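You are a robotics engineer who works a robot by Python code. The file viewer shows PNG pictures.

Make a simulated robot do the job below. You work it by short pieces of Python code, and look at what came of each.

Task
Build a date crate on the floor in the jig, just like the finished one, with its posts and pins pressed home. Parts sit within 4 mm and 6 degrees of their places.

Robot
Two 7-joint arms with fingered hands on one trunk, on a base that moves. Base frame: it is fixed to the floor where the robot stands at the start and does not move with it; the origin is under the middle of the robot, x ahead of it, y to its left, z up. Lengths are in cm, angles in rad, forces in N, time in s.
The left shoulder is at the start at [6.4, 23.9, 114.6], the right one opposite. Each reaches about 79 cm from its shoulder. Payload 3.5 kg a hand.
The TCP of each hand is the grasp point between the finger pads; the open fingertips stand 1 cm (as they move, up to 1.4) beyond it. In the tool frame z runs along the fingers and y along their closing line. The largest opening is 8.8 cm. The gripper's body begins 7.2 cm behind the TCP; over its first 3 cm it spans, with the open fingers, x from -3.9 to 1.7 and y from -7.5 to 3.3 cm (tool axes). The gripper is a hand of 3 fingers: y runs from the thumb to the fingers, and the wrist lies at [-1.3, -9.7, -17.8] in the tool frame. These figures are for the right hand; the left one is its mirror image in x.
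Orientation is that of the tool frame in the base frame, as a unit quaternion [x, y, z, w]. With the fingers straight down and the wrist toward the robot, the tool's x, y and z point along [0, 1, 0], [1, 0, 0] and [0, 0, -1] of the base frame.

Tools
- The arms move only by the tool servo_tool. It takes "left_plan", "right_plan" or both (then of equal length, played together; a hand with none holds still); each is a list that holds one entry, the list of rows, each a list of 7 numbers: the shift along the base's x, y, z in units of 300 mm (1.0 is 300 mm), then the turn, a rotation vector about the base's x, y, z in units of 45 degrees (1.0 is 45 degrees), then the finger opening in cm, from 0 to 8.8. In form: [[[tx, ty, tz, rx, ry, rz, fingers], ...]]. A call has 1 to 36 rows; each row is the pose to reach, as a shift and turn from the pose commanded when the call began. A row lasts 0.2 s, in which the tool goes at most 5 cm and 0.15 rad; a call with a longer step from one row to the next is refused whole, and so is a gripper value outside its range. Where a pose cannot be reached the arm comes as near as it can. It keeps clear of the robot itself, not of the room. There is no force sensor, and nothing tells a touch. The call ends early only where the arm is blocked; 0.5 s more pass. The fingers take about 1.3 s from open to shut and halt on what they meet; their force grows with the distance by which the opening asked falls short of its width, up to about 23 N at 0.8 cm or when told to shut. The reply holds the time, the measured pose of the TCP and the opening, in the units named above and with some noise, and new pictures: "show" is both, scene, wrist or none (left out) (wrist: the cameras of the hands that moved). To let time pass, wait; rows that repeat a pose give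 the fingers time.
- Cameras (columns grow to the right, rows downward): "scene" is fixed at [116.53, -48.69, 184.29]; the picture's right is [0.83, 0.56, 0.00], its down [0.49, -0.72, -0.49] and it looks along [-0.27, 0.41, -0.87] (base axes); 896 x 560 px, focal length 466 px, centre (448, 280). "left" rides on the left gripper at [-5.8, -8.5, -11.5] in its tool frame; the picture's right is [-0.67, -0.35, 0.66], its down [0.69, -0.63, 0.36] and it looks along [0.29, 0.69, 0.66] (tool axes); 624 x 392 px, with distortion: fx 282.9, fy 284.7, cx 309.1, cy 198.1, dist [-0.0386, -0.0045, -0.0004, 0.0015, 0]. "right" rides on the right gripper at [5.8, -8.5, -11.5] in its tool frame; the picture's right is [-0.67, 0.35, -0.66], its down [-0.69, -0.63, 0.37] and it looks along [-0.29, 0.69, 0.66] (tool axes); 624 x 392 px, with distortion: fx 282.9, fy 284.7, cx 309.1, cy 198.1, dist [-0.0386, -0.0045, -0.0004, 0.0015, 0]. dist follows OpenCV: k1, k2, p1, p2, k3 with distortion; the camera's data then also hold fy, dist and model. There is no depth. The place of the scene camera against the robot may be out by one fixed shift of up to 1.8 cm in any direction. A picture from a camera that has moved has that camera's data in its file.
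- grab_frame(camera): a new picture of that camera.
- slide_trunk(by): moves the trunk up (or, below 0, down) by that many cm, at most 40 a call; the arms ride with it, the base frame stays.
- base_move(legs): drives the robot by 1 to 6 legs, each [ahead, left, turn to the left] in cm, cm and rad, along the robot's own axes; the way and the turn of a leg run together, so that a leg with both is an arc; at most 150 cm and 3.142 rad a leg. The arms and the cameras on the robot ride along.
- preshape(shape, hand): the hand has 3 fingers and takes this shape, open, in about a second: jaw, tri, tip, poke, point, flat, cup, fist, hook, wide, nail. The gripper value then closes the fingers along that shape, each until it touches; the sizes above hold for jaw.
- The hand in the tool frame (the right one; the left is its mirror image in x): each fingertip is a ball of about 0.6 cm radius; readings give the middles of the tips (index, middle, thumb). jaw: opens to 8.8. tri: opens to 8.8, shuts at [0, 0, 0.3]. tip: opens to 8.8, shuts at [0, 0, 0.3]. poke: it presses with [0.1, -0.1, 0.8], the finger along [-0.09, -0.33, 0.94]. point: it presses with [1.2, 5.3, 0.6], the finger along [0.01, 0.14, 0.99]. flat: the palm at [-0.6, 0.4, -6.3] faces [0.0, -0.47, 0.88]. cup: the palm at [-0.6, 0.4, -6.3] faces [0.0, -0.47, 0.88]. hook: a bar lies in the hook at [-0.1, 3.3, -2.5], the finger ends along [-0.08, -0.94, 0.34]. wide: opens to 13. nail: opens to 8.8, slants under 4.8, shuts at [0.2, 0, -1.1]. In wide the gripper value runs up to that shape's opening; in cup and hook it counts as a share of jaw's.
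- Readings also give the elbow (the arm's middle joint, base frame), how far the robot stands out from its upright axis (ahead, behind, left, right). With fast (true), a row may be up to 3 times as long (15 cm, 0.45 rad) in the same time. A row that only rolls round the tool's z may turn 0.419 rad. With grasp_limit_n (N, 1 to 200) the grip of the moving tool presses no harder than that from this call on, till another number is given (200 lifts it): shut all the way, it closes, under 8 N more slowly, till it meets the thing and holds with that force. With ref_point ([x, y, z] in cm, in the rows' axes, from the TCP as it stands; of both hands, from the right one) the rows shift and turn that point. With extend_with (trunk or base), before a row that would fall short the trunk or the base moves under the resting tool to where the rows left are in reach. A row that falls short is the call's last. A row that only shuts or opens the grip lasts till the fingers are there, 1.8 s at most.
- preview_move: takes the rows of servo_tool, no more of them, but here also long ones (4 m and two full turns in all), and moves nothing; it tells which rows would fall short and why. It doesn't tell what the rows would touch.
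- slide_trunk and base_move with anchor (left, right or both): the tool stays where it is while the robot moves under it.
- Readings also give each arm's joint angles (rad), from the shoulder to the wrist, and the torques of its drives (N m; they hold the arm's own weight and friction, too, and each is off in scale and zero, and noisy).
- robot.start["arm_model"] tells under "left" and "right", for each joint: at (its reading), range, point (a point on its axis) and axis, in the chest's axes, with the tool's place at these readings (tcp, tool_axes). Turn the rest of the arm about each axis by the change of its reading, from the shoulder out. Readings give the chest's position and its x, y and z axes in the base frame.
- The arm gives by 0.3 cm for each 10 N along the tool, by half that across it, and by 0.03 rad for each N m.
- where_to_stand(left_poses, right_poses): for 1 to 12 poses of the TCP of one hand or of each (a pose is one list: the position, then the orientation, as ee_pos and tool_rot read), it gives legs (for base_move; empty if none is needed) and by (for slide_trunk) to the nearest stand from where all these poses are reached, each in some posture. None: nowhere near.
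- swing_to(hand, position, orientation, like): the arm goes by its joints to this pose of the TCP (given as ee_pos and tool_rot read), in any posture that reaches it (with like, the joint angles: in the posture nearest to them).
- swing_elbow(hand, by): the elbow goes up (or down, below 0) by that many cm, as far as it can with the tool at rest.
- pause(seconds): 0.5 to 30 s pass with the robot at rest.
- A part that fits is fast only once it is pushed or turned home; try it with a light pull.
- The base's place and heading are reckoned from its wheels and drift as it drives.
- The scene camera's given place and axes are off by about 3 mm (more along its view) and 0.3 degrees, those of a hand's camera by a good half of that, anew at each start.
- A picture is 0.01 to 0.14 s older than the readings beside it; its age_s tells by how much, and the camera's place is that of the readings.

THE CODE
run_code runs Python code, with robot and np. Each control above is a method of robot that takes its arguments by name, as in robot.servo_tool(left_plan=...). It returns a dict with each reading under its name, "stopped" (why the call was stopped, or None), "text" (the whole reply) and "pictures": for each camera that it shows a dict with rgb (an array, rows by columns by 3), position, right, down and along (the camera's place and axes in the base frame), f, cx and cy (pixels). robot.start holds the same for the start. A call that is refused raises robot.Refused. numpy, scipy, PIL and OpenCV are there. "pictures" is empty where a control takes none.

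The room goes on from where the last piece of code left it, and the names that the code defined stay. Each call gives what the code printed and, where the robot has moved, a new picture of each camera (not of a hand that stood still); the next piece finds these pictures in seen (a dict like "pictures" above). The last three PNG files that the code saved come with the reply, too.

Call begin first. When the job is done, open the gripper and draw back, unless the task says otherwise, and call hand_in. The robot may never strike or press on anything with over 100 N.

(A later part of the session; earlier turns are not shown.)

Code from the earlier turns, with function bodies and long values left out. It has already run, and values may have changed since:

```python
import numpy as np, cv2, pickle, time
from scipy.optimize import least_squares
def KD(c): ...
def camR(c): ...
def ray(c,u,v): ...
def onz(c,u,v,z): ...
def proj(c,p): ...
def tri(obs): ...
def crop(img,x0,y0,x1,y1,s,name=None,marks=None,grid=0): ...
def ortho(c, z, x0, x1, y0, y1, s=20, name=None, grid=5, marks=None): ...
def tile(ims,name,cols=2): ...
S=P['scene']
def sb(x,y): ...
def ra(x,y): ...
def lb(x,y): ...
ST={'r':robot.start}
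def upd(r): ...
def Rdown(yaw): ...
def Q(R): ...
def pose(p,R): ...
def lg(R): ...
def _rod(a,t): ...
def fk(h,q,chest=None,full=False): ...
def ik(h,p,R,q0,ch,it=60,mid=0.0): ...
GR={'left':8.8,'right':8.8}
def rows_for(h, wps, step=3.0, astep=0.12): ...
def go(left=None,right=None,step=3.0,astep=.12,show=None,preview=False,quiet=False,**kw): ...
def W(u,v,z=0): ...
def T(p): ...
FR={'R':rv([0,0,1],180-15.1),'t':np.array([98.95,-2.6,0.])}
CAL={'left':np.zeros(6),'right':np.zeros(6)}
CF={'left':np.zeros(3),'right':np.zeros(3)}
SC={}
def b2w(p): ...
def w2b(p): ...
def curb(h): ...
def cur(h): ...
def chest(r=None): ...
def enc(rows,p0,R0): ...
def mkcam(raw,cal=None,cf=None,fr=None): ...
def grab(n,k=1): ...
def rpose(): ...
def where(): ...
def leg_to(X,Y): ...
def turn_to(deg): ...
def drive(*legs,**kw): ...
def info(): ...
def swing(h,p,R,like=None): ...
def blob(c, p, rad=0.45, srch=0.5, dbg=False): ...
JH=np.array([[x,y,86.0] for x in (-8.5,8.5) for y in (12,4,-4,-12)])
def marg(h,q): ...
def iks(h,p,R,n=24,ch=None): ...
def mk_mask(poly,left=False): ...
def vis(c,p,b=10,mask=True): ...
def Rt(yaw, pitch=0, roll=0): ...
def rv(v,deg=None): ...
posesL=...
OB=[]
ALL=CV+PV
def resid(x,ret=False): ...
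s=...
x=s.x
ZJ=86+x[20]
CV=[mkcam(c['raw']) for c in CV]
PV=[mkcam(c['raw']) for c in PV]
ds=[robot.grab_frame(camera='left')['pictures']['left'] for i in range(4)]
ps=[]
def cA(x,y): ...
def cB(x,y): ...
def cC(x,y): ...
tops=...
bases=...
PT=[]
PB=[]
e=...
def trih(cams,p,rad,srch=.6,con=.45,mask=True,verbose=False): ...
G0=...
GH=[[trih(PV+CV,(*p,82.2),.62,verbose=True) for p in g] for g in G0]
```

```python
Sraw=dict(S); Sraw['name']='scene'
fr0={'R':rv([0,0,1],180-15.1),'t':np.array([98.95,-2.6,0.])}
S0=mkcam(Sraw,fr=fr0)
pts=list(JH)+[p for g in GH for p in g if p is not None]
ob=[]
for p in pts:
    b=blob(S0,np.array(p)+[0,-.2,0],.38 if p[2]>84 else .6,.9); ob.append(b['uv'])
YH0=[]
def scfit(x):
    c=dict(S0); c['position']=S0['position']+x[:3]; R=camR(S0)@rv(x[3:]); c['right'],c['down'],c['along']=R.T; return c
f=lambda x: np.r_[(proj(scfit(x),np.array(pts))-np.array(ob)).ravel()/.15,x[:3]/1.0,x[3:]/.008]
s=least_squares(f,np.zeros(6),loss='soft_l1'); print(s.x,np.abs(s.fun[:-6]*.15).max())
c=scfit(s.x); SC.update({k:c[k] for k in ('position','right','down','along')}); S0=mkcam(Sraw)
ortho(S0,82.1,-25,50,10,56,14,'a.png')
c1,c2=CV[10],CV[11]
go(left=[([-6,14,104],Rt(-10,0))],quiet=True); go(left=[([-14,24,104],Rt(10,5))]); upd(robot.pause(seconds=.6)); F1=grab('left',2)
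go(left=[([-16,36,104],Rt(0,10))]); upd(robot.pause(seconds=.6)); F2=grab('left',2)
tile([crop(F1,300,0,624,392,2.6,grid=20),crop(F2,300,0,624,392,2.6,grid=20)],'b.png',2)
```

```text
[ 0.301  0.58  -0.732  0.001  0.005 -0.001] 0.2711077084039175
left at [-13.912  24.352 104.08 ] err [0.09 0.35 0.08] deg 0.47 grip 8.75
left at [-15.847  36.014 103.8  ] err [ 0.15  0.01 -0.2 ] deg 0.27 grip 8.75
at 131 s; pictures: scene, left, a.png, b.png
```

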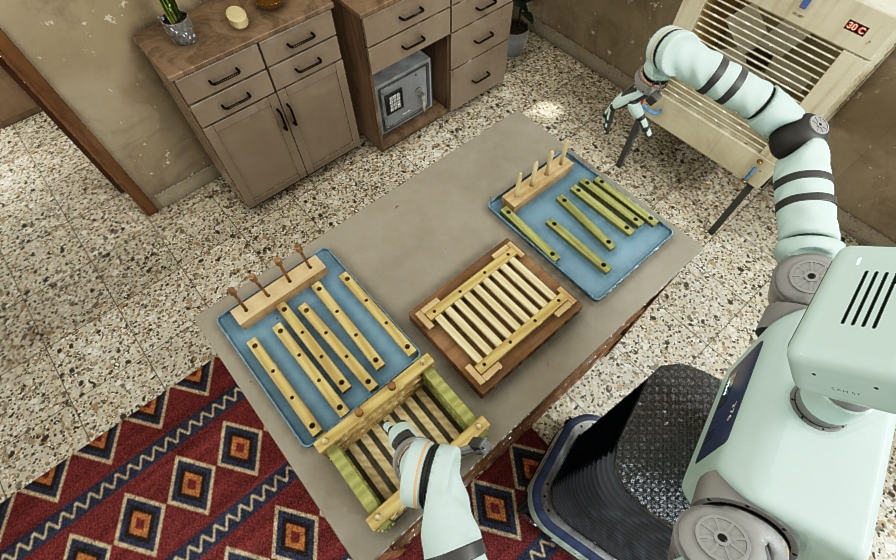

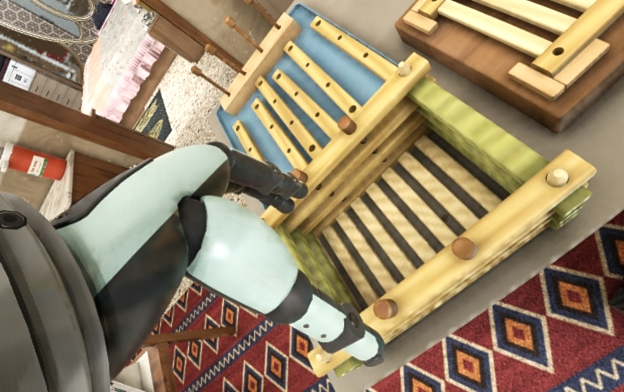

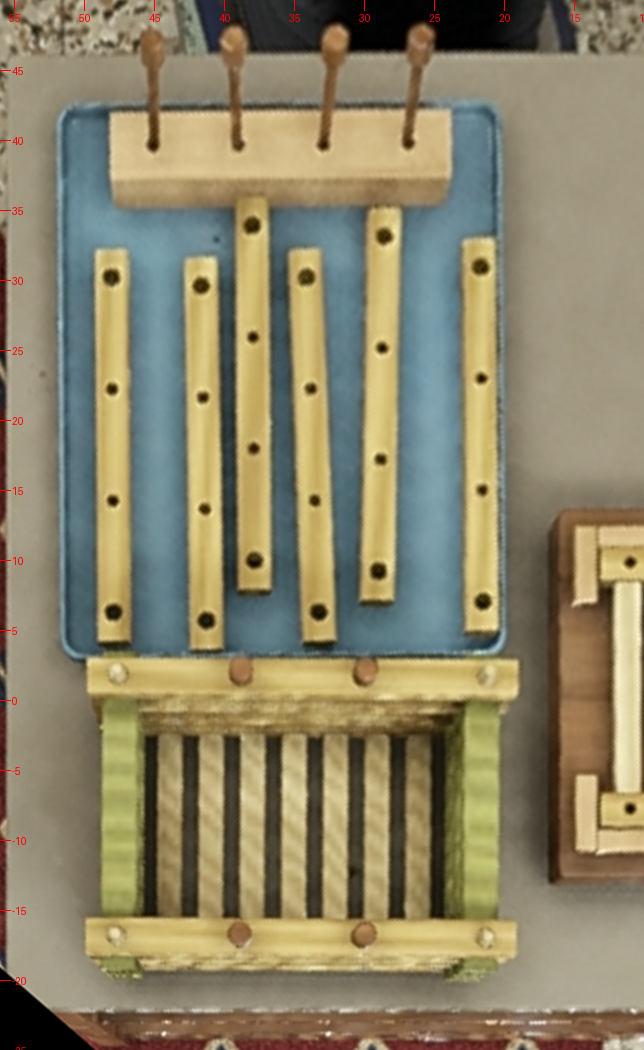

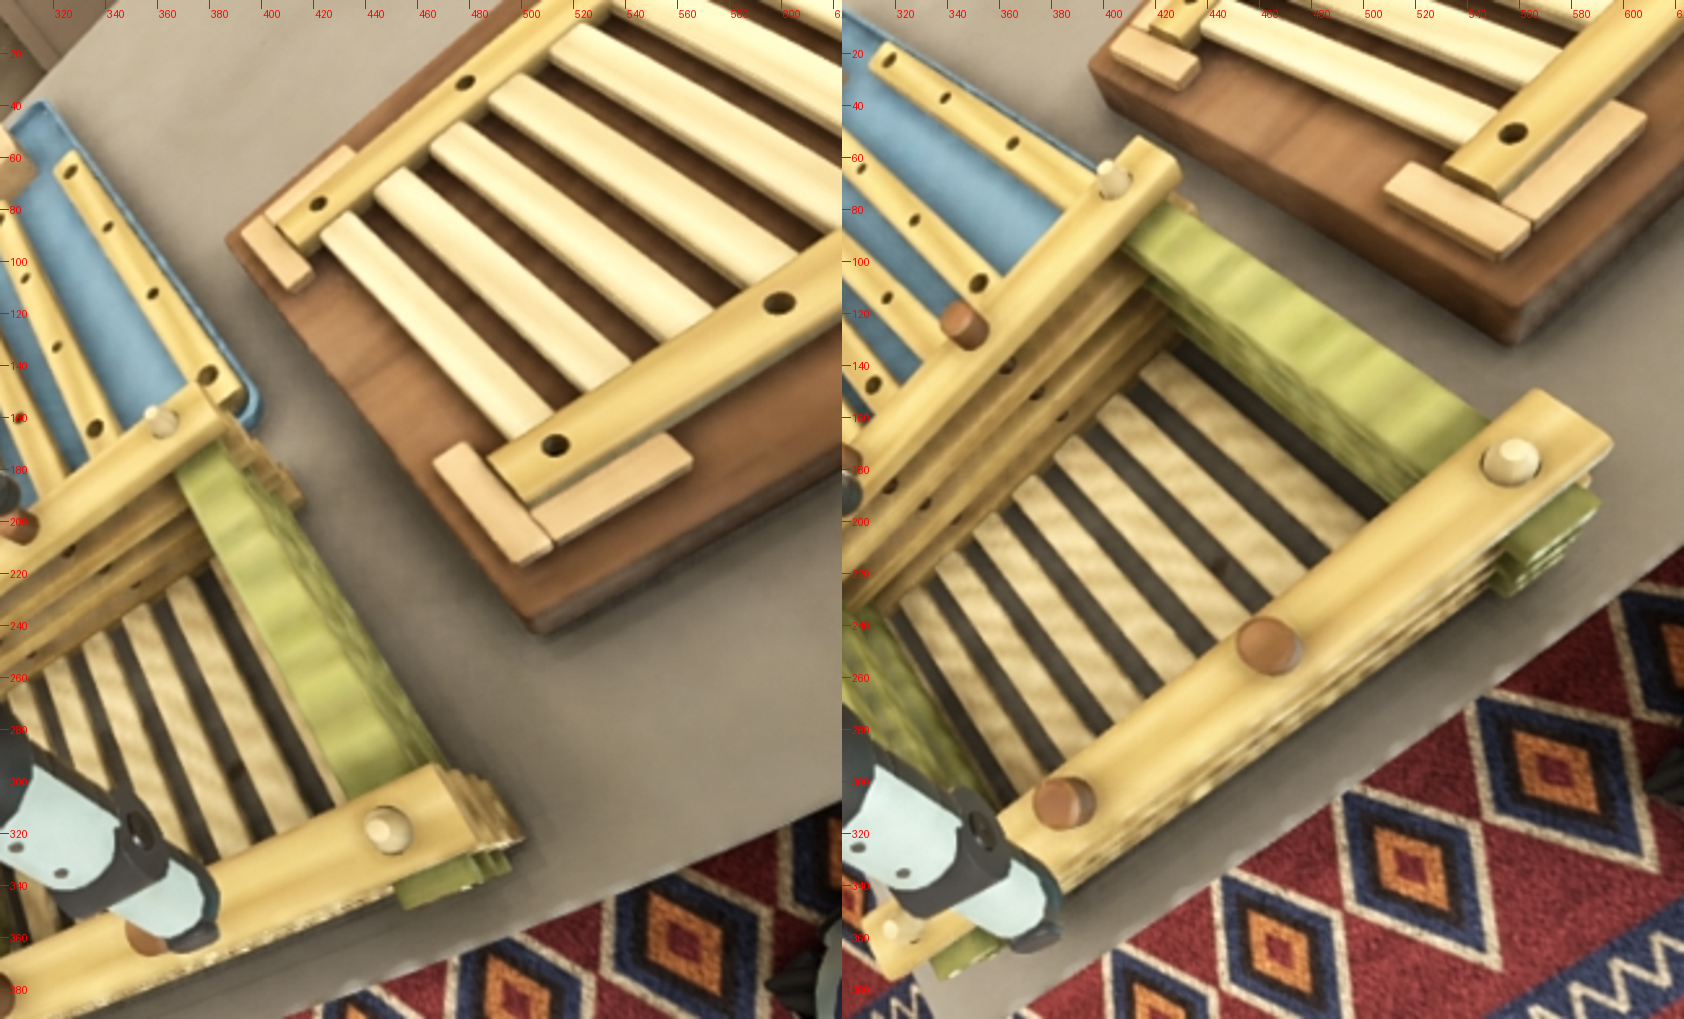

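```python
f1=lambda x,y:(300+x/2.6-.5,y/2.6-.5); f2=lambda x,y:(300+(x-842)/2.6-.5,y/2.6-.5)
sa=lambda x,y:(300+x/5-.5,340+y/5-.5)
for n,a,b,s_ in [('post near top',(379,830),(1513,453),(892,430)),('post near hole',(387,832),(1511,464),None),('post far top',(153,413),(1106,168),(614,108)),('post far hole',(163,422),(1114,183),None),('slat corner',(436,764),(1538,389),(915,380)),('slat corner2',(478,851),(1612,441),(950,422)),('pin near top',None,(1266,645),(735,568)),('pin near2 top',None,(1058,802),(566,722)),('pin far top',None,(959,319),(458,225)),('jig top corner',(226,239),(1089,65),None),('jig guide',(433,458),(1384,190),None)]:
    ob=([(F1,*f1(*a))] if a else [])+[(F2,*f2(*b))]+([(S0,*sa(*s_))] if s_ else [])
    print(n,*tri(ob))
Y0=[[(7.1,21.5),(15,21.6),(23,21.6),(31,21.7)],[(9.3,29),(17.2,28.9),(25.2,28.7),(33.2,28.6)],[(6.3,33.2),(14.3,33.5),(22.3,33.8),(30.2,34.1)],[(10,37.8),(18,37.9),(26,38),(34,38)],[(5.7,41.3),(13.6,41.4),(21.6,41.5),(29.6,41.6)],[(6.3,47.9),(14.3,48),(22.3,48),(30.3,48.1)]]
YH=[]
for g in Y0:
    bs=[blob(S0,np.array([*p,82.1]),r_,.5) for p,r_ in zip(g,(.6,.38,.38,.6))]
    YH.append([b['p'] for b in bs]); print([b['p'][:2].round(2) for b in bs],[round(b['d'],2) for b in bs])
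print(trih([S0,F1,F2]+CV,YH[0][1],.38,verbose=True),trih([S0,F1,F2]+CV,YH[0][2],.38,verbose=True))
print('table spot',tri([(S0,*sb(24,276)),(PV[0],278,97)]))
```

```text
post near top [-18.121  23.083  92.274] [array([-0.4, -0.2]), array([-1.3,  0.7]), array([ 0.5, -0.2])]
post near hole [-18.205  23.053  91.581] [array([0., 0.]), array([-0., -0.])]
post far top [-1.176 22.965 92.45 ] [array([-0.3,  0.6]), array([-0.2,  0.5]), array([ 0.3, -0.6])]
post far hole [-1.129 22.93  91.516] [array([0.2, 0.2]), array([-0.2, -0.2])]
slat corner [-17.089  20.944  91.074] [array([0. , 0.3]), array([0. , 0.3]), array([-0. , -0.2])]
slat corner2 [-19.369  21.141  91.571] [array([-1.7, -2.2]), array([0.8, 0.2]), array([0.5, 0.5])]
pin near top [-17.956  30.994  92.129] [array([-0.2, -0.5]), array([0.1, 0.2])]
pin near2 top [-17.934  39.05   92.347] [array([0. , 0.1]), array([-0., -0.])]
pin far top [-0.94  30.857 92.499] [array([-0.1,  0.2]), array([ 0.1, -0.1])]
jig top corner [12.683 16.328 83.819] [array([0.1, 0.1]), array([-0.1, -0.1])]
jig guide [-5.988 15.413 84.687] [array([0.6, 0.6]), array([-0.7, -0.5])]
[array([ 7.02, 21.5 ]), array([14.98, 21.54]), array([22.96, 21.61]), array([30.93, 21.68])] [np.float32(1.15), np.float32(0.74), np.float32(0.71), np.float32(1.16)]
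[array([ 9.18, 28.98]), array([17.17, 28.79]), array([25.14, 28.7 ]), array([33.12, 28.57])] [np.float32(1.16), np.float32(0.78), np.float32(0.75), np.float32(1.12)]
[array([ 6.27, 33.24]), array([14.24, 33.5 ]), array([22.22, 33.78]), array([30.18, 34.11])] [np.float32(1.17), np.float32(0.78), np.float32(0.77), np.float32(1.18)]
[array([ 9.94, 37.84]), array([17.95, 37.87]), array([25.91, 37.91]), array([33.9 , 38.01])] [np.float32(1.14), np.float32(0.77), np.float32(0.72), np.float32(1.17)]
[array([ 5.66, 41.25]), array([13.63, 41.36]), array([21.6 , 41.49]), array([29.58, 41.63])] [np.float32(1.19), np.float32(0.79), np.float32(0.76), np.float32(1.16)]
[array([ 6.26, 47.87]), array([14.22, 47.94]), array([22.2, 48. ]), array([30.18, 48.05])] [np.float32(1.16), np.float32(0.76), np.float32(0.78), np.float32(1.18)]
[15.049 21.514 82.011] 13 d 0.78 err 0.8
[23.056 21.614 81.976] 11 d 0.75 err 1.0
[15.049 21.514 82.011] [23.056 21.614 81.976]
table spot (array([42.378, -2.564, 80.033]), [array([-0. , -0.3]), array([-0.5,  0. ])])
at 131 s; pictures: none, as the robot has not moved
```

```python
def fine(h,p,R=None,tol=.05,atol=.3,n=6,axes=(1,1,1),gain=1.0,verbose=False,**kw):
    p=np.array(p,float); axes=np.array(axes,float)
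    for i in range(n):
        pc,Rc=cur(h); e=(p-pc)*axes; a=np.zeros(3) if R is None else lg(R@Rc.T)
        if verbose: print('   ',i,e,np.degrees(a))
        if np.linalg.norm(e)<tol and np.degrees(np.linalg.norm(a))<atol: break
        go(**{h:[(pc+gain*e,rv(gain*a)@Rc)]},quiet=True,step=1.5,**kw)
    pc,Rc=cur(h); e=(p-pc)*axes; a=np.zeros(3) if R is None else lg(R@Rc.T)
    return e,np.degrees(np.linalg.norm(a))
POST=[np.array([21.33,y,92.65]) for y in (-28.03,-34.03,-40.03,-46.03)]
Rp=Rt(15)
go(left=[([-10,18,106],Rt(-30))],right=[(POST[0]+[0,0,8],Rp,5.0)])
tp=POST[0]+Rp@[0.15,0,0]
go(right=[(tp+[0,0,3],Rp)],step=1.5)
print(fine('right',tp+[0,0,3],Rp,verbose=True))
print(ST['r']['right_fingertips'])
c=grab('right'); crop(c,150,130,400,380,3.5,'a.png',marks=[proj(c,POST[0]),proj(c,POST[0]-[0,0,8.8])]+[proj(c,cur('right')[0]+cur('right')[1]@t) for t in ST['r']['right_fingertips']],grid=20)
```

```text
left at [ -9.9    17.748 106.1  ] err [ 0.1  -0.25  0.1 ] deg 0.41 grip 8.75
right at [ 21.094 -28.237 100.93 ] err [-0.24 -0.21  0.28] deg 0.38 grip 5.01
right at [ 21.417 -27.934  95.53 ] err [ 0.13 -0.05 -0.12] deg 0.42 grip 5.01
    0 [-0.126  0.049  0.12 ] [ 0.073  0.355 -0.215]
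    1 [-0.092 -0.159  0.08 ] [-0.083  0.313 -0.215]
    2 [ 0.134  0.004 -0.36 ] [-0.016 -0.256  0.352]
    3 [ 0.054 -0.006  0.26 ] [-0.115 -0.198 -0.215]
    4 [-0.008 -0.085  0.06 ] [ 0.115  0.198 -0.135]
    5 [-0.008  0.112  0.12 ] [-0.313 -0.083  0.352]
(array([-0.049, -0.127, -0.22 ]), np.float64(0.4345697843969448))
[[0.5, 3.1, 0.28], [-0.87, 3.11, 0.36], [0.05, -3.15, 0.36]]
at 139 s; pictures: scene, right, left, a.png
```

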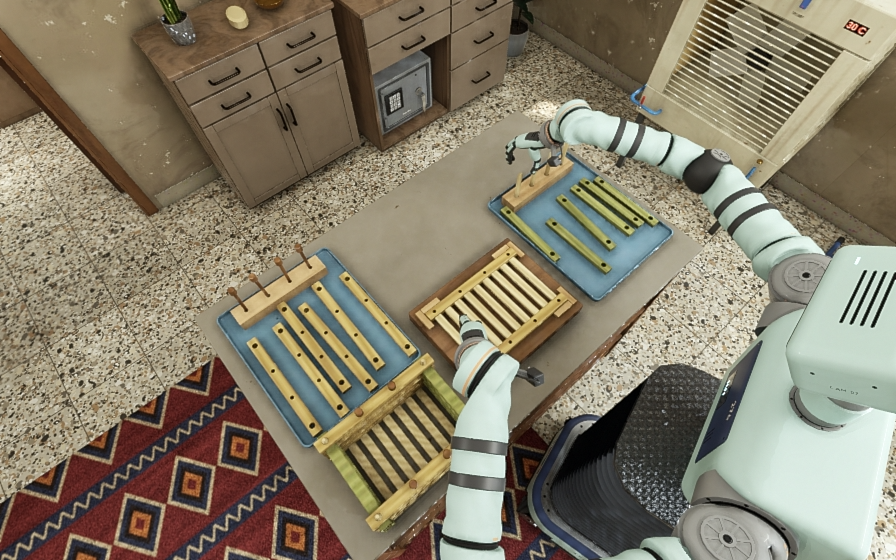

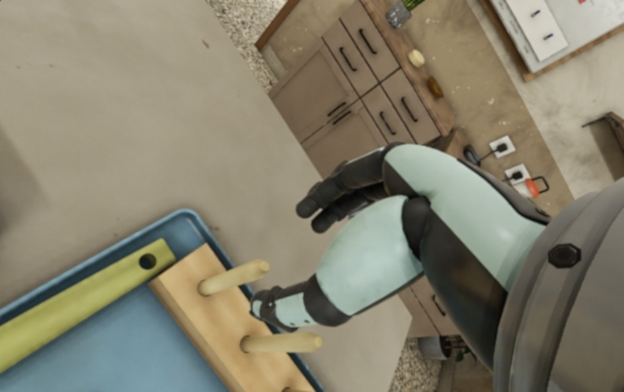

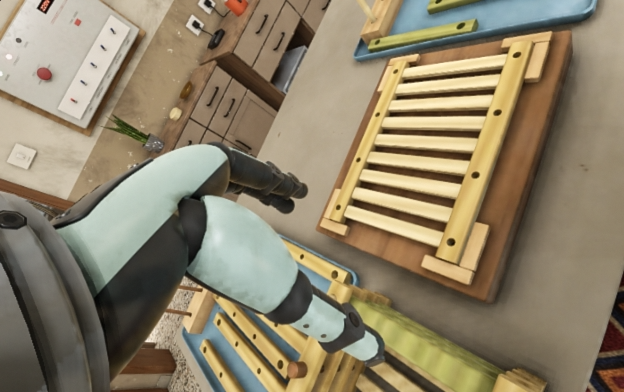

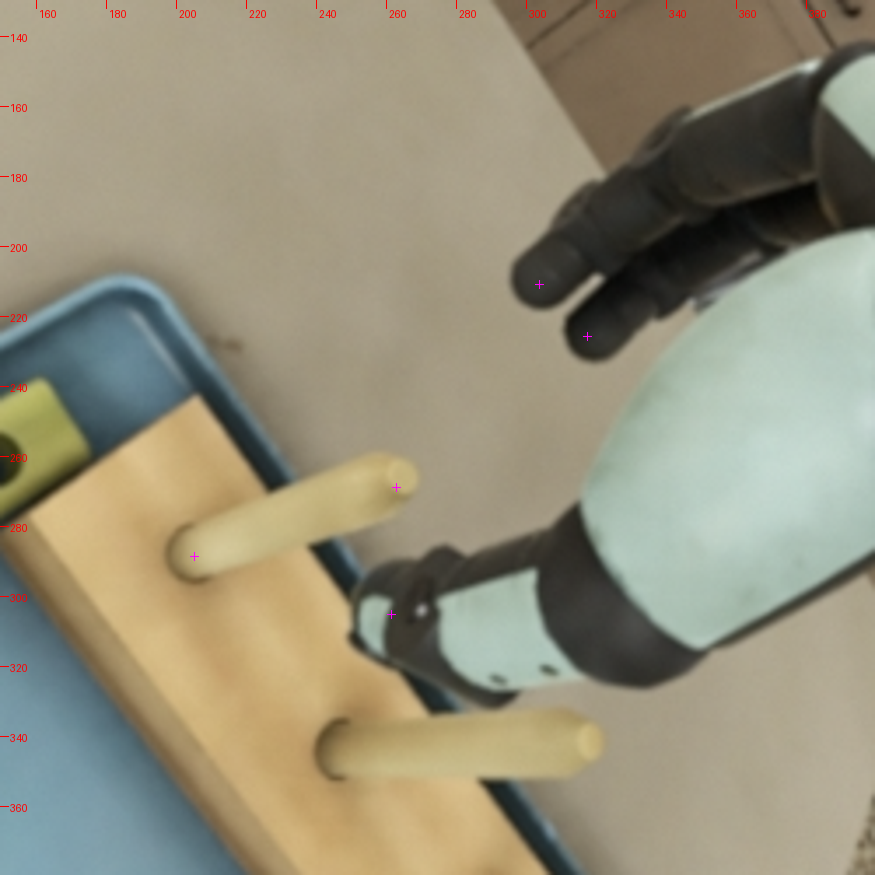

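```python
def rel(h,d=(0,0,0),a=(0,0,0),g=None,n=1,hold=0,**kw):
    g=GR[h] if g is None else g; GR[h]=g
    rows=[[float(x) for x in np.r_[FR['R']@np.array(d,float)/30*k/n,FR['R']@np.radians(a)/(np.pi/4)*k/n,g]] for k in range(1,n+1)]
    return upd(robot.servo_tool(**{h+'_plan':[rows+[rows[-1]]*hold]},**kw))
p0,R0=cur('right'); 
def rep(t): 
    p,R=cur('right'); print(t,'%.1f'%ST['r']['time_s'],(p-p0).round(2),np.degrees(lg(R@R0.T)).round(2),ST['r']['right_joint angles'])
upd(robot.pause(seconds=1)); rep('pause')
for i in range(3): rel('right'); rep('zero')
for i in range(6): rel('right',(0.06,0,0),hold=2); rep('+x')
upd(robot.pause(seconds=1)); rep('pause')
for i in range(8): rel('right',(-0.06,0,0),hold=2); rep('-x')
for i in range(6): rel('right',(0,0,0.1),hold=2); rep('+z')
for i in range(6): rel('right',(0,0,-0.1),hold=2); rep('-z')
```

```text
pause 140.1 [-0.02 -0.05 -0.03] [0. 0. 0.] [1.222, 1.072, -0.831, 1.143, 1.522, -1.253, 0.665]
zero 140.3 [-0.02 -0.04 -0.03] [0. 0. 0.] [1.222, 1.072, -0.831, 1.143, 1.522, -1.253, 0.665]
zero 140.6 [-0.02 -0.05 -0.03] [0. 0. 0.] [1.222, 1.072, -0.831, 1.143, 1.522, -1.253, 0.665]
zero 140.9 [-0.02 -0.04 -0.03] [0. 0. 0.] [1.222, 1.072, -0.831, 1.143, 1.522, -1.253, 0.665]
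+x 141.6 [-0.03 -0.07  0.  ] [0. 0. 0.] [1.225, 1.068, -0.831, 1.136, 1.524, -1.253, 0.658]
+x 142.3 [ 0.12 -0.1  -0.21] [0. 0. 0.] [1.225, 1.065, -0.831, 1.127, 1.522, -1.25, 0.653]
+x 143.2 [ 0.17 -0.12 -0.21] [0. 0. 0.] [1.227, 1.063, -0.831, 1.122, 1.524, -1.25, 0.649]
+x 143.8 [ 0.17 -0.13 -0.22] [0. 0. 0.] [1.227, 1.063, -0.831, 1.122, 1.524, -1.25, 0.649]
+x 144.5 [ 0.27 -0.09 -0.08] [0. 0. 0.] [1.23, 1.059, -0.831, 1.114, 1.524, -1.25, 0.642]
+x 145.2 [ 0.32 -0.26 -0.08] [0. 0. 0.] [1.23, 1.059, -0.829, 1.11, 1.525, -1.25, 0.639]
pause 146.2 [ 0.3  -0.25 -0.08] [0. 0. 0.] [1.23, 1.059, -0.829, 1.11, 1.525, -1.25, 0.639]
-x 146.9 [ 0.3  -0.25 -0.08] [0. 0. 0.] [1.23, 1.059, -0.829, 1.11, 1.525, -1.25, 0.639]
-x 147.6 [ 0.17 -0.16 -0.12] [0.06 0.1  0.08] [1.227, 1.061, -0.829, 1.119, 1.525, -1.25, 0.644]
-x 148.3 [ 0.19 -0.15 -0.06] [0.06 0.1  0.08] [1.225, 1.065, -0.829, 1.126, 1.524, -1.251, 0.651]
-x 149.0 [ 0.08 -0.19 -0.18] [ 0.1  -0.06  0.  ] [1.222, 1.068, -0.831, 1.134, 1.522, -1.25, 0.656]
-x 149.7 [-0.08 -0.13 -0.15] [ 0.1  -0.06  0.  ] [1.222, 1.07, -0.829, 1.136, 1.524, -1.253, 0.656]
-x 150.4 [-0.06 -0.25 -0.1 ] [ 0.1  -0.06  0.  ] [1.218, 1.073, -0.829, 1.145, 1.522, -1.251, 0.661]
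-x 151.1 [-0.05 -0.26 -0.09] [ 0.1  -0.06  0.  ] [1.22, 1.073, -0.829, 1.143, 1.522, -1.251, 0.661]
-x 151.8 [-0.22 -0.27 -0.05] [ 0.1  -0.06 -0.16] [1.218, 1.077, -0.829, 1.152, 1.524, -1.257, 0.668]
+z 152.5 [-0.08 -0.21 -0.01] [0. 0. 0.] [1.223, 1.073, -0.829, 1.143, 1.525, -1.258, 0.663]
+z 153.2 [-0.05 -0.16  0.  ] [0. 0. 0.] [1.223, 1.072, -0.829, 1.141, 1.525, -1.258, 0.663]
+z 153.9 [-0.07 -0.25  0.24] [0. 0. 0.] [1.225, 1.073, -0.827, 1.145, 1.527, -1.26, 0.665]
+z 154.6 [-0.18 -0.16  0.44] [ 0.06  0.1  -0.16] [1.227, 1.077, -0.827, 1.152, 1.529, -1.265, 0.67]
+z 155.3 [-0.11 -0.03  0.33] [0. 0. 0.] [1.229, 1.075, -0.827, 1.145, 1.529, -1.265, 0.667]
+z 156.0 [-0.08 -0.07  0.52] [0. 0. 0.] [1.232, 1.073, -0.827, 1.143, 1.531, -1.269, 0.667]
-z 156.7 [-0.12 -0.14  0.43] [0. 0. 0.] [1.229, 1.075, -0.827, 1.145, 1.529, -1.267, 0.667]
-z 157.4 [-0.23 -0.01  0.37] [0. 0. 0.] [1.227, 1.075, -0.827, 1.147, 1.529, -1.264, 0.667]
-z 158.1 [-0.1  -0.17  0.27] [0. 0. 0.] [1.227, 1.072, -0.827, 1.14, 1.527, -1.262, 0.661]
-z 158.8 [-0.12 -0.23  0.17] [0. 0. 0.] [1.225, 1.073, -0.827, 1.141, 1.527, -1.26, 0.661]
-z 159.6 [ 0.01 -0.23  0.1 ] [0. 0. 0.] [1.223, 1.072, -0.827, 1.141, 1.525, -1.258, 0.661]
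-z 160.3 [-0.15 -0.27 -0.03] [0. 0. 0.] [1.22, 1.073, -0.827, 1.141, 1.524, -1.253, 0.658]
at 160 s; pictures: scene
```

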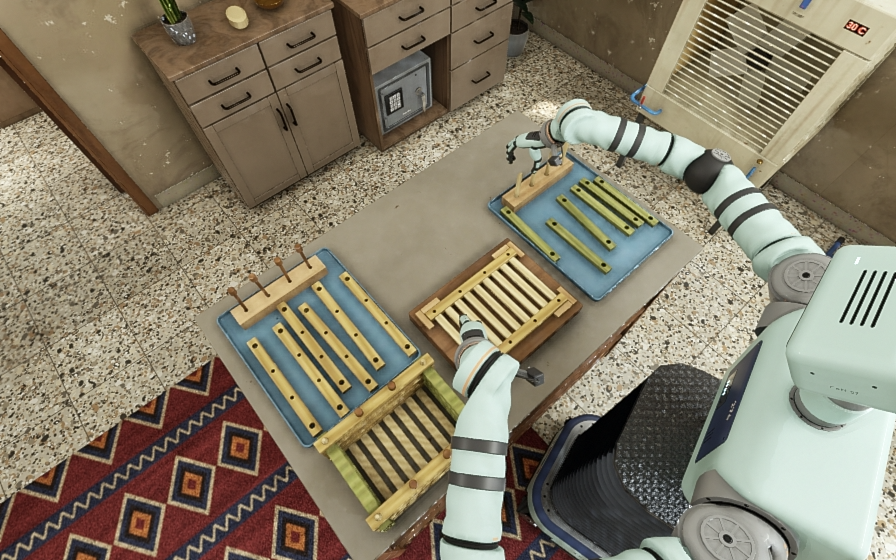

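```python
lib5=r'''
CMD={}
def sync(h=None):
    for k in ([h] if h else ['left','right']): CMD[k]=cur(k)
def cmd(h):
    if h not in CMD: sync(h)
    return CMD[h]
def rows_for(h,wps,step=3.0,astep=.12):
    p,R=cmd(h); g=GR[h]; out=[]
    for w in wps:
        p1=p if w[0] is None else np.array(w[0],float); R1=R if w[1] is None else w[1]; g1=g if len(w)<3 or w[2] is None else w[2]
        st=w[3] if len(w)>3 else step
        dr=lg(R1@R.T); n=max(1,int(np.ceil(max(np.linalg.norm(p1-p)/st,np.linalg.norm(dr)/astep)-1e-6)))
        for k in range(1,n+1): out.append((p+(p1-p)*k/n, rv(dr*k/n)@R, g1))
        p,R,g=p1,R1,g1
    return out
def go(left=None,right=None,step=3.0,astep=.12,preview=False,quiet=False,hold=2,filt=.5,**kw):
    plans={h:rows_for(h,w,step,astep) for h,w in (('left',left),('right',right)) if w}
    n=max(len(v) for v in plans.values())+(0 if preview else hold)
    for v in plans.values(): v+= [v[-1]]*(n-len(v))
    if preview:
        k=max(1,int(np.ceil(n/36))); idx=list(range(n-1,-1,-k))[::-1]
        r=robot.preview_move(**{h+'_plan':[enc([v[i] for i in idx],*cmd(h))] for h,v in plans.items()}); 
        if not quiet: print(r['text'].split('\n')[0] if len(plans)==1 else r['text'])
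        return r['text']
    for s in range(0,n,36):
        r=upd(robot.servo_tool(**{h+'_plan':[enc(v[s:s+36],*cmd(h))] for h,v in plans.items()},**kw))
        for h,v in plans.items(): CMD[h]=v[min(n,s+36)-1][:2]; GR[h]=v[min(n,s+36)-1][2]
        if r.get('stopped'): break
    for h,v in plans.items():
        p,R=cur(h); e=p-v[-1][0]; a=np.degrees(np.linalg.norm(lg(R@v[-1][1].T)))
        if not quiet or np.linalg.norm(e)>1.2: print(h,'at',p.round(2),'err',np.round(e,2),'deg %.2f'%a,'grip',r[h+'_grip_width'])
        if r.get('stopped') or (filt and np.linalg.norm(e)>1.2): sync(h); print(r['text'][-300:] if r.get('stopped') else 'resync')
        elif filt:
            pc,Rc=CMD[h]; CMD[h]=(pc+filt*(p-pc),rv(filt*lg(R@Rc.T))@Rc)
    return r
def rel(h,d=(0,0,0),a=(0,0,0),g=None,step=1.0,filt=0,**kw):
    p,R=cmd(h); return go(**{h:[(p+np.array(d,float),rv(np.radians(a))@R,g)]},step=step,filt=filt,**kw)
def grip(h,g,lim=None,hold=3,**kw):
    if lim: kw['grasp_limit_n']=lim
    r=go(**{h:[(None,None,g)]},hold=hold,filt=0,quiet=True,**kw); print(h,'grip',r[h+'_grip_width'],r[h+'_fingertips']); return r
def drive(*legs,**kw):
    r=upd(robot.base_move(legs=list(legs),**kw)); where(); sync(); return r
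def trunk(by,**kw):
    r=upd(robot.slide_trunk(by=by,**kw)); sync(); return r
def swing(h,p,R,like=None):
    a=dict(hand=h,position=[float(x) for x in w2b(p)],orientation=Q(FR['R']@R))
    if like is not None: a['like']=[float(x) for x in like]
    r=upd(robot.swing_to(**a)); pp,RR=cur(h); sync(h); print(h,'swung',pp,'err',np.round(pp-p,2),'q',r[h+'_joint angles']); return r
def shape(h,s):
    r=upd(robot.preshape(shape=s,hand=h)); GR[h]=min(8.8,r[h+'_grip_width']) if s!='wide' else r[h+'_grip_width']; print(h,s,r[h+'_grip_width'],r[h+'_fingertips']); return r
def wait(t=.5): return upd(robot.pause(seconds=t))
def tq(h): return np.array(ST['r'][h+'_joint torques'])
'''
open('lib5.py','w').write(lib5); exec(lib5); sync()
tp=POST[0]+Rp@[0.15,0,0]
go(right=[(tp+[0,0,2],Rp,4.0)]); go(right=[(tp+[0,0,-1.8],Rp)],step=1.0)
grip('right',0,lim=200,hold=5)
c=grab('right'); a=crop(c,150,150,400,380,3,grid=20)
rel('right',(0,0,5),step=.8); rel('right',(0,0,4),step=2); print(ST['r']['right_grip_width'],ST['r']['right_fingertips'])
c=grab('right'); tile([a,crop(c,150,150,400,380,3,grid=20)],'a.png')
```

```text
right at [ 21.32 -27.85  94.78] err [0.03 0.04 0.13] deg 0.43 grip 3.86
right at [ 21.28 -27.8   90.68] err [-0.01  0.09 -0.17] deg 0.43 grip 4.03
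right grip 0.1 [[0.84, -0.03, 0.16], [-1.0, 0.66, 0.54], [0.4, -0.56, 0.12]]
right at [ 21.19 -27.7   95.72] err [-0.09  0.14 -0.05] deg 0.25 grip 0.01
right at [ 21.37 -27.66  99.78] err [0.09 0.18 0.01] deg 0.25 grip 0.01
0.01 [[0.52, -0.34, 0.16], [-0.94, -0.69, -0.13], [-0.05, 0.73, -0.29]]
at 169 s; pictures: scene, right, a.png
```

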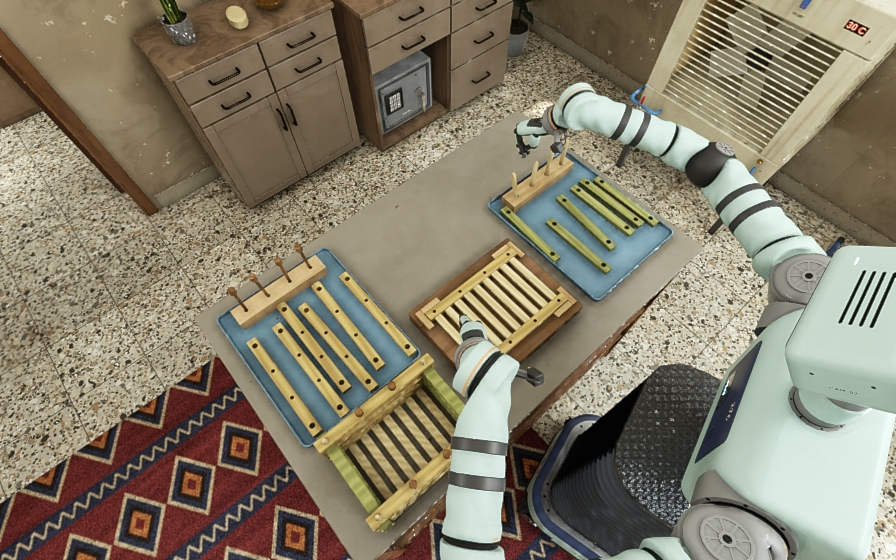

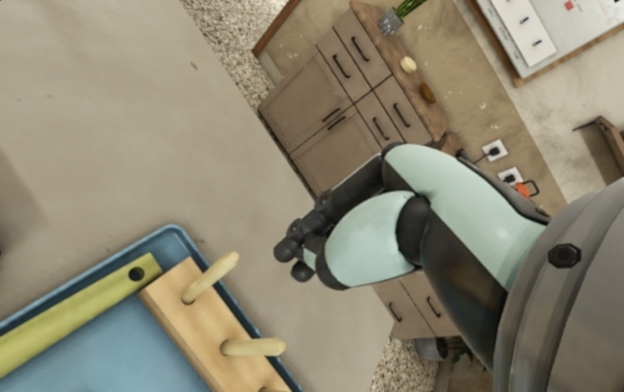

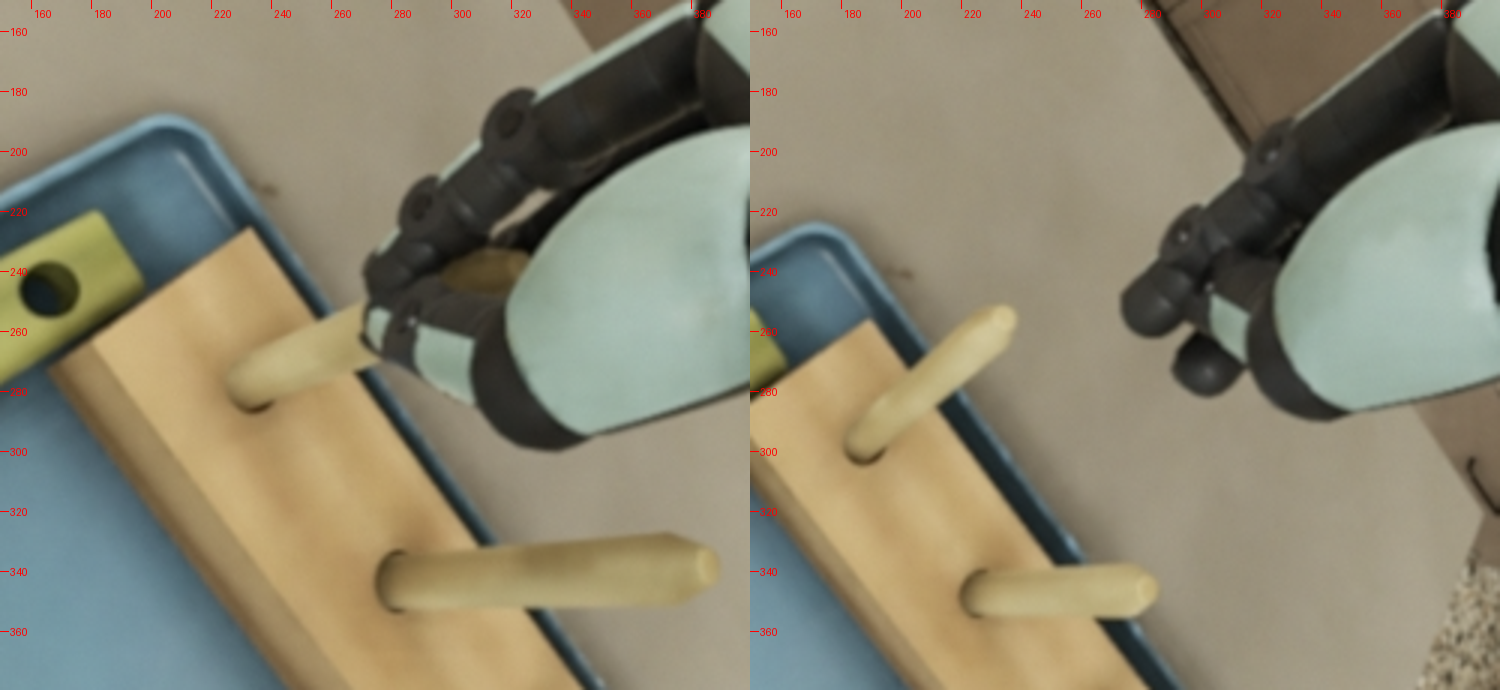

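```python
c=grab('right'); print(onz(c,234,256.5,92.65),onz(c,282,345.5,92.65),onz(c,188,295,83.85))
rel('right',(0,0,6),g=4,step=2)
for s_ in ('tri','tip','nail','jaw'):
    shape('right',s_)
    for g in (4,2,1,0.3): grip('right',g,hold=2)
    if s_=='jaw':
        grip('right',1.0,hold=2); c=grab('right'); crop(c,230,130,430,330,4,'a.png',grid=20)
```

```text
[ 22.459 -26.747  92.65 ] [ 21.373 -34.107  92.65 ] [ 21.329 -27.907  83.85 ]
right at [ 21.29 -27.82 105.68] err [ 0.01  0.02 -0.09] deg 0.25 grip 3.96
right tri 8.19 [[0.66, 4.91, 0.27], [-0.7, 4.98, 0.28], [0.04, -4.89, 0.18]]
right grip 4.06 [[0.64, 2.6, 0.23], [-0.8, 2.57, 0.3], [0.0, -2.52, 0.22]]
right grip 1.89 [[0.7, 1.45, 0.37], [-0.8, 1.6, 0.32], [0.04, -1.61, 0.32]]
right grip 1.09 [[0.7, 0.93, 0.3], [-0.79, 1.04, 0.38], [0.0, -0.92, 0.13]]
right grip 0.17 [[0.78, 0.65, 0.34], [-0.72, 0.67, 0.32], [0.02, -0.77, 0.32]]
right tip 7.81 [[0.17, 4.76, 0.3], [-0.68, -0.41, -3.85], [0.04, -4.85, 0.21]]
right grip 3.93 [[0.01, 2.57, 0.46], [-0.8, -0.32, -3.94], [0.0, -2.69, 0.22]]
right grip 1.97 [[0.08, 1.56, 0.39], [-0.81, -0.26, -3.85], [0.07, -1.68, 0.28]]
right grip 1.1 [[0.01, 1.13, 0.25], [-0.75, -0.32, -3.97], [0.08, -1.17, 0.28]]
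right grip 0.26 [[0.08, 0.77, 0.29], [-0.75, -0.32, -3.97], [0.07, -0.85, 0.37]]
right nail 7.38 [[0.05, 4.85, 0.21], [-0.75, -0.32, -3.97], [0.05, -4.78, 0.07]]
right grip 4.03 [[0.0, 2.54, -1.11], [-0.75, -0.32, -3.97], [0.01, -2.56, -1.1]]
right grip 1.88 [[0.18, 1.58, -0.95], [-0.79, -0.31, -4.05], [0.23, -1.59, -1.24]]
right grip 0.96 [[0.2, 1.09, -1.07], [-0.79, -0.31, -4.05], [0.07, -1.24, -1.19]]
right grip 0.27 [[0.26, 0.65, -1.06], [-0.7, -0.3, -4.02], [0.24, -0.8, -1.07]]
right jaw 7.95 [[0.49, 4.86, 0.23], [-0.95, 4.41, 0.38], [-0.01, -4.82, 0.2]]
right grip 3.83 [[0.49, 2.6, 0.41], [-0.98, 2.59, 0.3], [-0.03, -2.8, 0.28]]
right grip 1.95 [[0.47, 1.62, 0.42], [-0.89, 1.62, 0.29], [0.06, -1.56, 0.25]]
right grip 1.02 [[0.53, 1.11, 0.22], [-0.94, 1.11, 0.36], [0.0, -1.05, 0.19]]
right grip 0.38 [[0.59, 0.78, 0.3], [-0.98, 0.63, 0.24], [-0.09, -0.68, 0.17]]
right grip 1.08 [[0.51, 1.15, 0.21], [-0.96, 1.06, 0.34], [-0.04, -1.06, 0.17]]
at 200 s; pictures: scene, right, a.png
```

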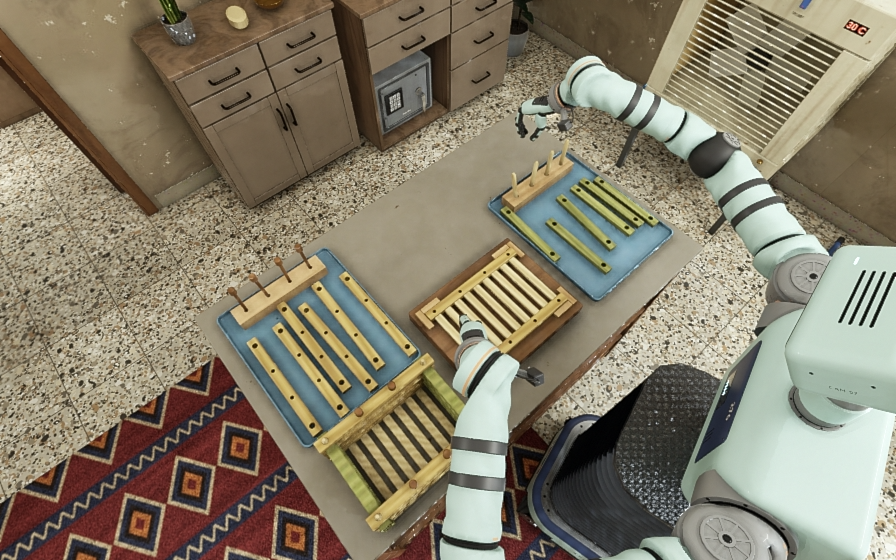

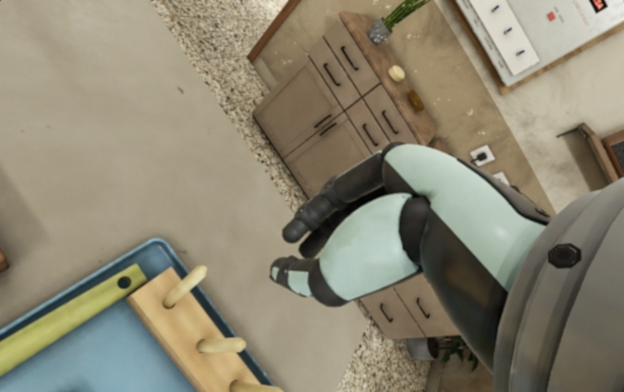

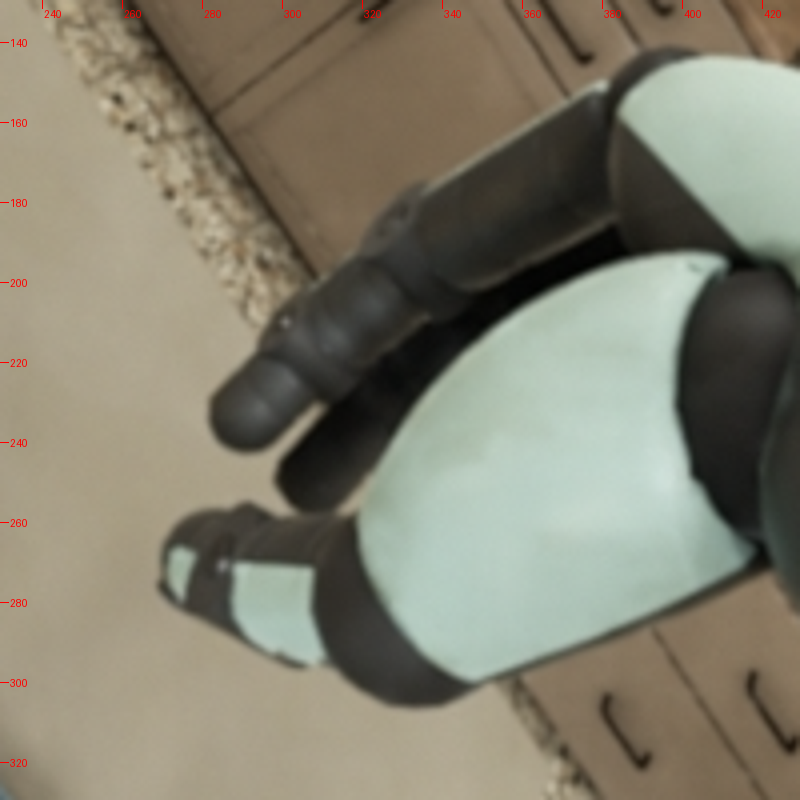

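```python
def Rs(h,yaw,pitch):
    a,b=np.radians(yaw),np.radians(pitch)
    z=np.array([np.cos(a)*np.cos(b),np.sin(a)*np.cos(b),-np.sin(b)]); up=np.array([np.cos(a)*np.sin(b),np.sin(a)*np.sin(b),np.cos(b)])
    x=up if h=='right' else -up
    return np.array([x,np.cross(z,x),z]).T
def chain(h,ws,q=None,ch=None):
    q=np.array(ST['r'][h+'_joint angles']) if q is None else q; ch=ch or chest()
    for p,R in ws:
        q,e=ik(h,np.array(p,float),R,q,ch,80,mid=.15); ps=fk(h,q,ch,True)[2]
        print(np.round(p,1),'e %.2f m %.2f'%(e,marg(h,q)),q.round(2),'elb',ps[3].round(0),'wr',ps[5].round(0))
    return q
ws=[((14,-50,102),Rs('right',45,25)),((21.3,-46,90.5),Rs('right',45,25)),((21.3,-28,90.5),Rs('right',45,25)),((8.5,12,96),Rs('right',60,25)),((8.5,-12,96),Rs('right',60,25)),((-8.5,12,96),Rs('right',90,25)),((-8.5,-12,96),Rs('right',90,25))]
chain('right',ws); go(right=ws,preview=True)
```

```text
[ 14 -50 102] e 0.01 m 0.46 [-0.36  2.11 -0.18  1.66  2.12  0.41  1.12] elb [-28. -55. 126.] wr [ -5. -55. 108.]
[ 21.3 -46.   90.5] e 20.87 m 0.03 [-1.12  2.54  0.23  1.23  2.13  0.84  1.46] elb [-18. -46. 123.] wr [  4. -51. 105.]
[ 21.3 -28.   90.5] e 22.90 m 0.03 [-1.12  2.54  0.57  1.49  2.69  0.89  0.74] elb [-17. -45. 124.] wr [  3. -39. 105.]
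[ 8.5 12.  96. ] e 58.97 m 0.03 [-1.12  2.54  1.2   1.93  2.83  1.69 -0.12] elb [-17. -44. 125.] wr [ -6. -20. 114.]
[  8.5 -12.   96. ] e 13.13 m 0.03 [-1.12  2.54  0.87  1.98  2.77  1.13  0.19] elb [-17. -45. 124.] wr [ -7. -25. 106.]
[-8.5 12.  96. ] e 44.50 m 0.03 [-1.12  2.54  1.15  2.23  2.66  1.4  -0.06] elb [-17. -44. 125.] wr [-14. -19. 111.]
[ -8.5 -12.   96. ] e 0.01 m 0.05 [-1.01  2.52  0.54  2.39  2.16  1.03  0.38] elb [-18. -45. 126.] wr [-18. -29. 102.]
every row is in reach
at 200 s; pictures: scene
```

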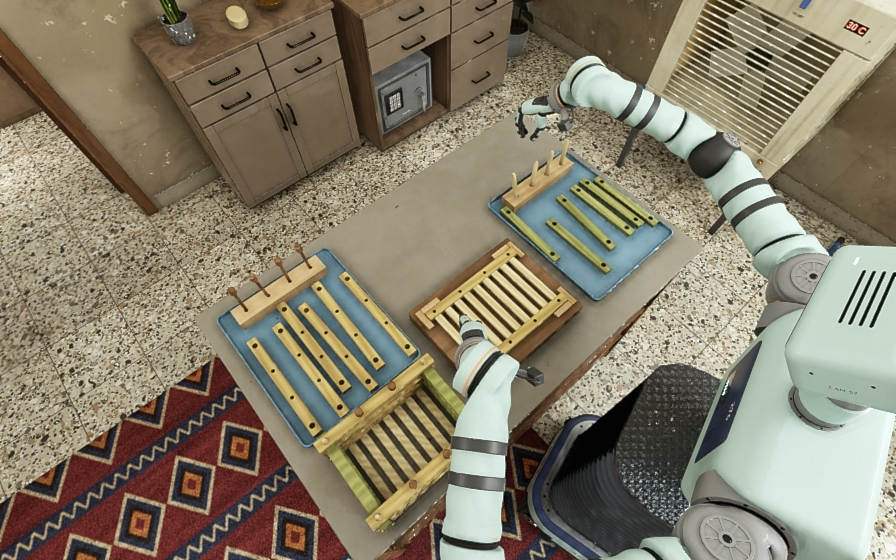

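```python
def chain(h,ws,q=None,ch=None,start=None):
    q=np.array(ST['r'][h+'_joint angles']) if q is None else np.array(q); ch=ch or chest()
    p0,R0=start or fk(h,q,ch)
    for w in ws:
        p,R=np.array(w[0],float),w[1]; dr=lg(R@R0.T); n=max(1,int(max(np.linalg.norm(p-p0)/3,np.linalg.norm(dr)/.1))); mm=9;em=0
        for k in range(1,n+1):
            q,e=ik(h,p0+(p-p0)*k/n,rv(dr*k/n)@R0,q,ch,20,mid=.1); mm=min(mm,marg(h,q)); em=max(em,e)
        p0,R0=p,R; ps=fk(h,q,ch,True)[2]
        print(np.round(p,1),'e %.2f m %.2f'%(em,mm),q.round(2),'elb',ps[3].round(0),'wr',ps[5].round(0))
    return q
chain('right',ws)
for o in iks('right',*ws[1])[:6]: print('  %.2f'%o[0],o[1],o[2])
```

```text
[ 14. -50. 102.] e 0.00 m 0.72 [-0.24  1.59  0.22  1.67  0.83 -0.3   2.24] elb [-32. -60. 113.] wr [ -5. -55. 108.]
[ 21.3 -46.   90.5] e 0.00 m 0.81 [ 0.36  1.18 -0.24  1.32  0.74 -0.3   1.93] elb [-25. -55. 101.] wr [  3. -51.  97.]
[ 21.3 -28.   90.5] e 0.00 m 0.94 [ 0.49  0.6  -0.    1.57  0.37 -0.84  1.97] elb [-24. -42.  90.] wr [  3. -33.  97.]
[ 8.5 12.  96. ] e 0.00 m 0.25 [ 0.78 -0.15 -0.33  1.51 -0.17 -1.2   2.17] elb [-25. -18.  90.] wr [ -8.   2. 102.]
[  8.5 -12.   96. ] e 0.00 m 0.30 [ 0.42  0.26 -0.05  2.08  0.43 -1.28  1.86] elb [-28. -34.  86.] wr [ -8. -22. 102.]
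[-8.5 12.  96. ] e 0.00 m 0.37 [ 0.5   0.01 -0.56  2.04  0.36 -1.29  1.84] elb [-29. -25.  85.] wr [-18.  -5. 102.]
[ -8.5 -12.   96. ] e 0.00 m 0.05 [ 0.08  0.6  -0.07  2.47  1.01 -1.12  1.61] elb [-35. -47.  88.] wr [-18. -29. 102.]
  1.19 [ 0.342  0.939  0.105  1.323  0.991 -0.513  1.439] [-26.034 -51.499  95.894]
  0.94 [ 0.498  0.537  0.622  1.333  0.989 -0.907  1.003] [-23.848 -42.183  90.12 ]
  0.81 [ 1.052  1.518 -1.519  1.352 -0.716 -0.388 -2.19 ] [-20.533 -54.415 113.443]
  0.73 [ 0.71   0.324  1.004  1.344  0.887 -1.15   0.746] [-20.269 -34.909  90.354]
  0.68 [ 1.16   1.517 -1.675  1.352  2.183  0.427  0.836] [-19.934 -53.945 114.342]
  0.65 [ 1.324  0.249  1.919  1.348  0.484 -1.435  0.105] [-11.272 -26.374 102.176]
at 200 s; pictures: none, as the robot has not moved
```

```python
def elb(h): return b2w(ST['r'][h+'_elbow']).round(1)
Rg=Rs('right',45,20)
go(right=[((14,-50,104),Rg,4.0)]); print(elb('right'),ST['r']['right_joint angles'])
gp=POST[3]-[0,0,2.3]+Rg@[0,0,.35]
go(right=[(gp-Rg@[0,0,5],Rg)],step=2); print(elb('right'),ST['r']['right_joint angles'])
c=grab('right'); tl=cur('right')
crop(c,150,130,450,392,3.5,'a.png',marks=[proj(c,POST[3]),proj(c,POST[3]-[0,0,8.8])]+[proj(c,tl[0]+tl[1]@t) for t in ST['r']['right_fingertips']],grid=20)
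```

```text
right at [ 13.8  -49.88 104.01] err [-0.2   0.12  0.01] deg 0.30 grip 3.98
[-33.  -57.9 111.8] [-0.096, 1.492, 0.154, 1.606, 0.927, -0.288, 2.086]
right at [ 18.42 -48.88  91.94] err [ 0.18  0.24 -0.  ] deg 0.44 grip 3.98
[-28.4 -54.3 104.2] [0.284, 1.246, -0.272, 1.276, 0.838, -0.075, 1.845]
at 205 s; pictures: scene, right, a.png
```

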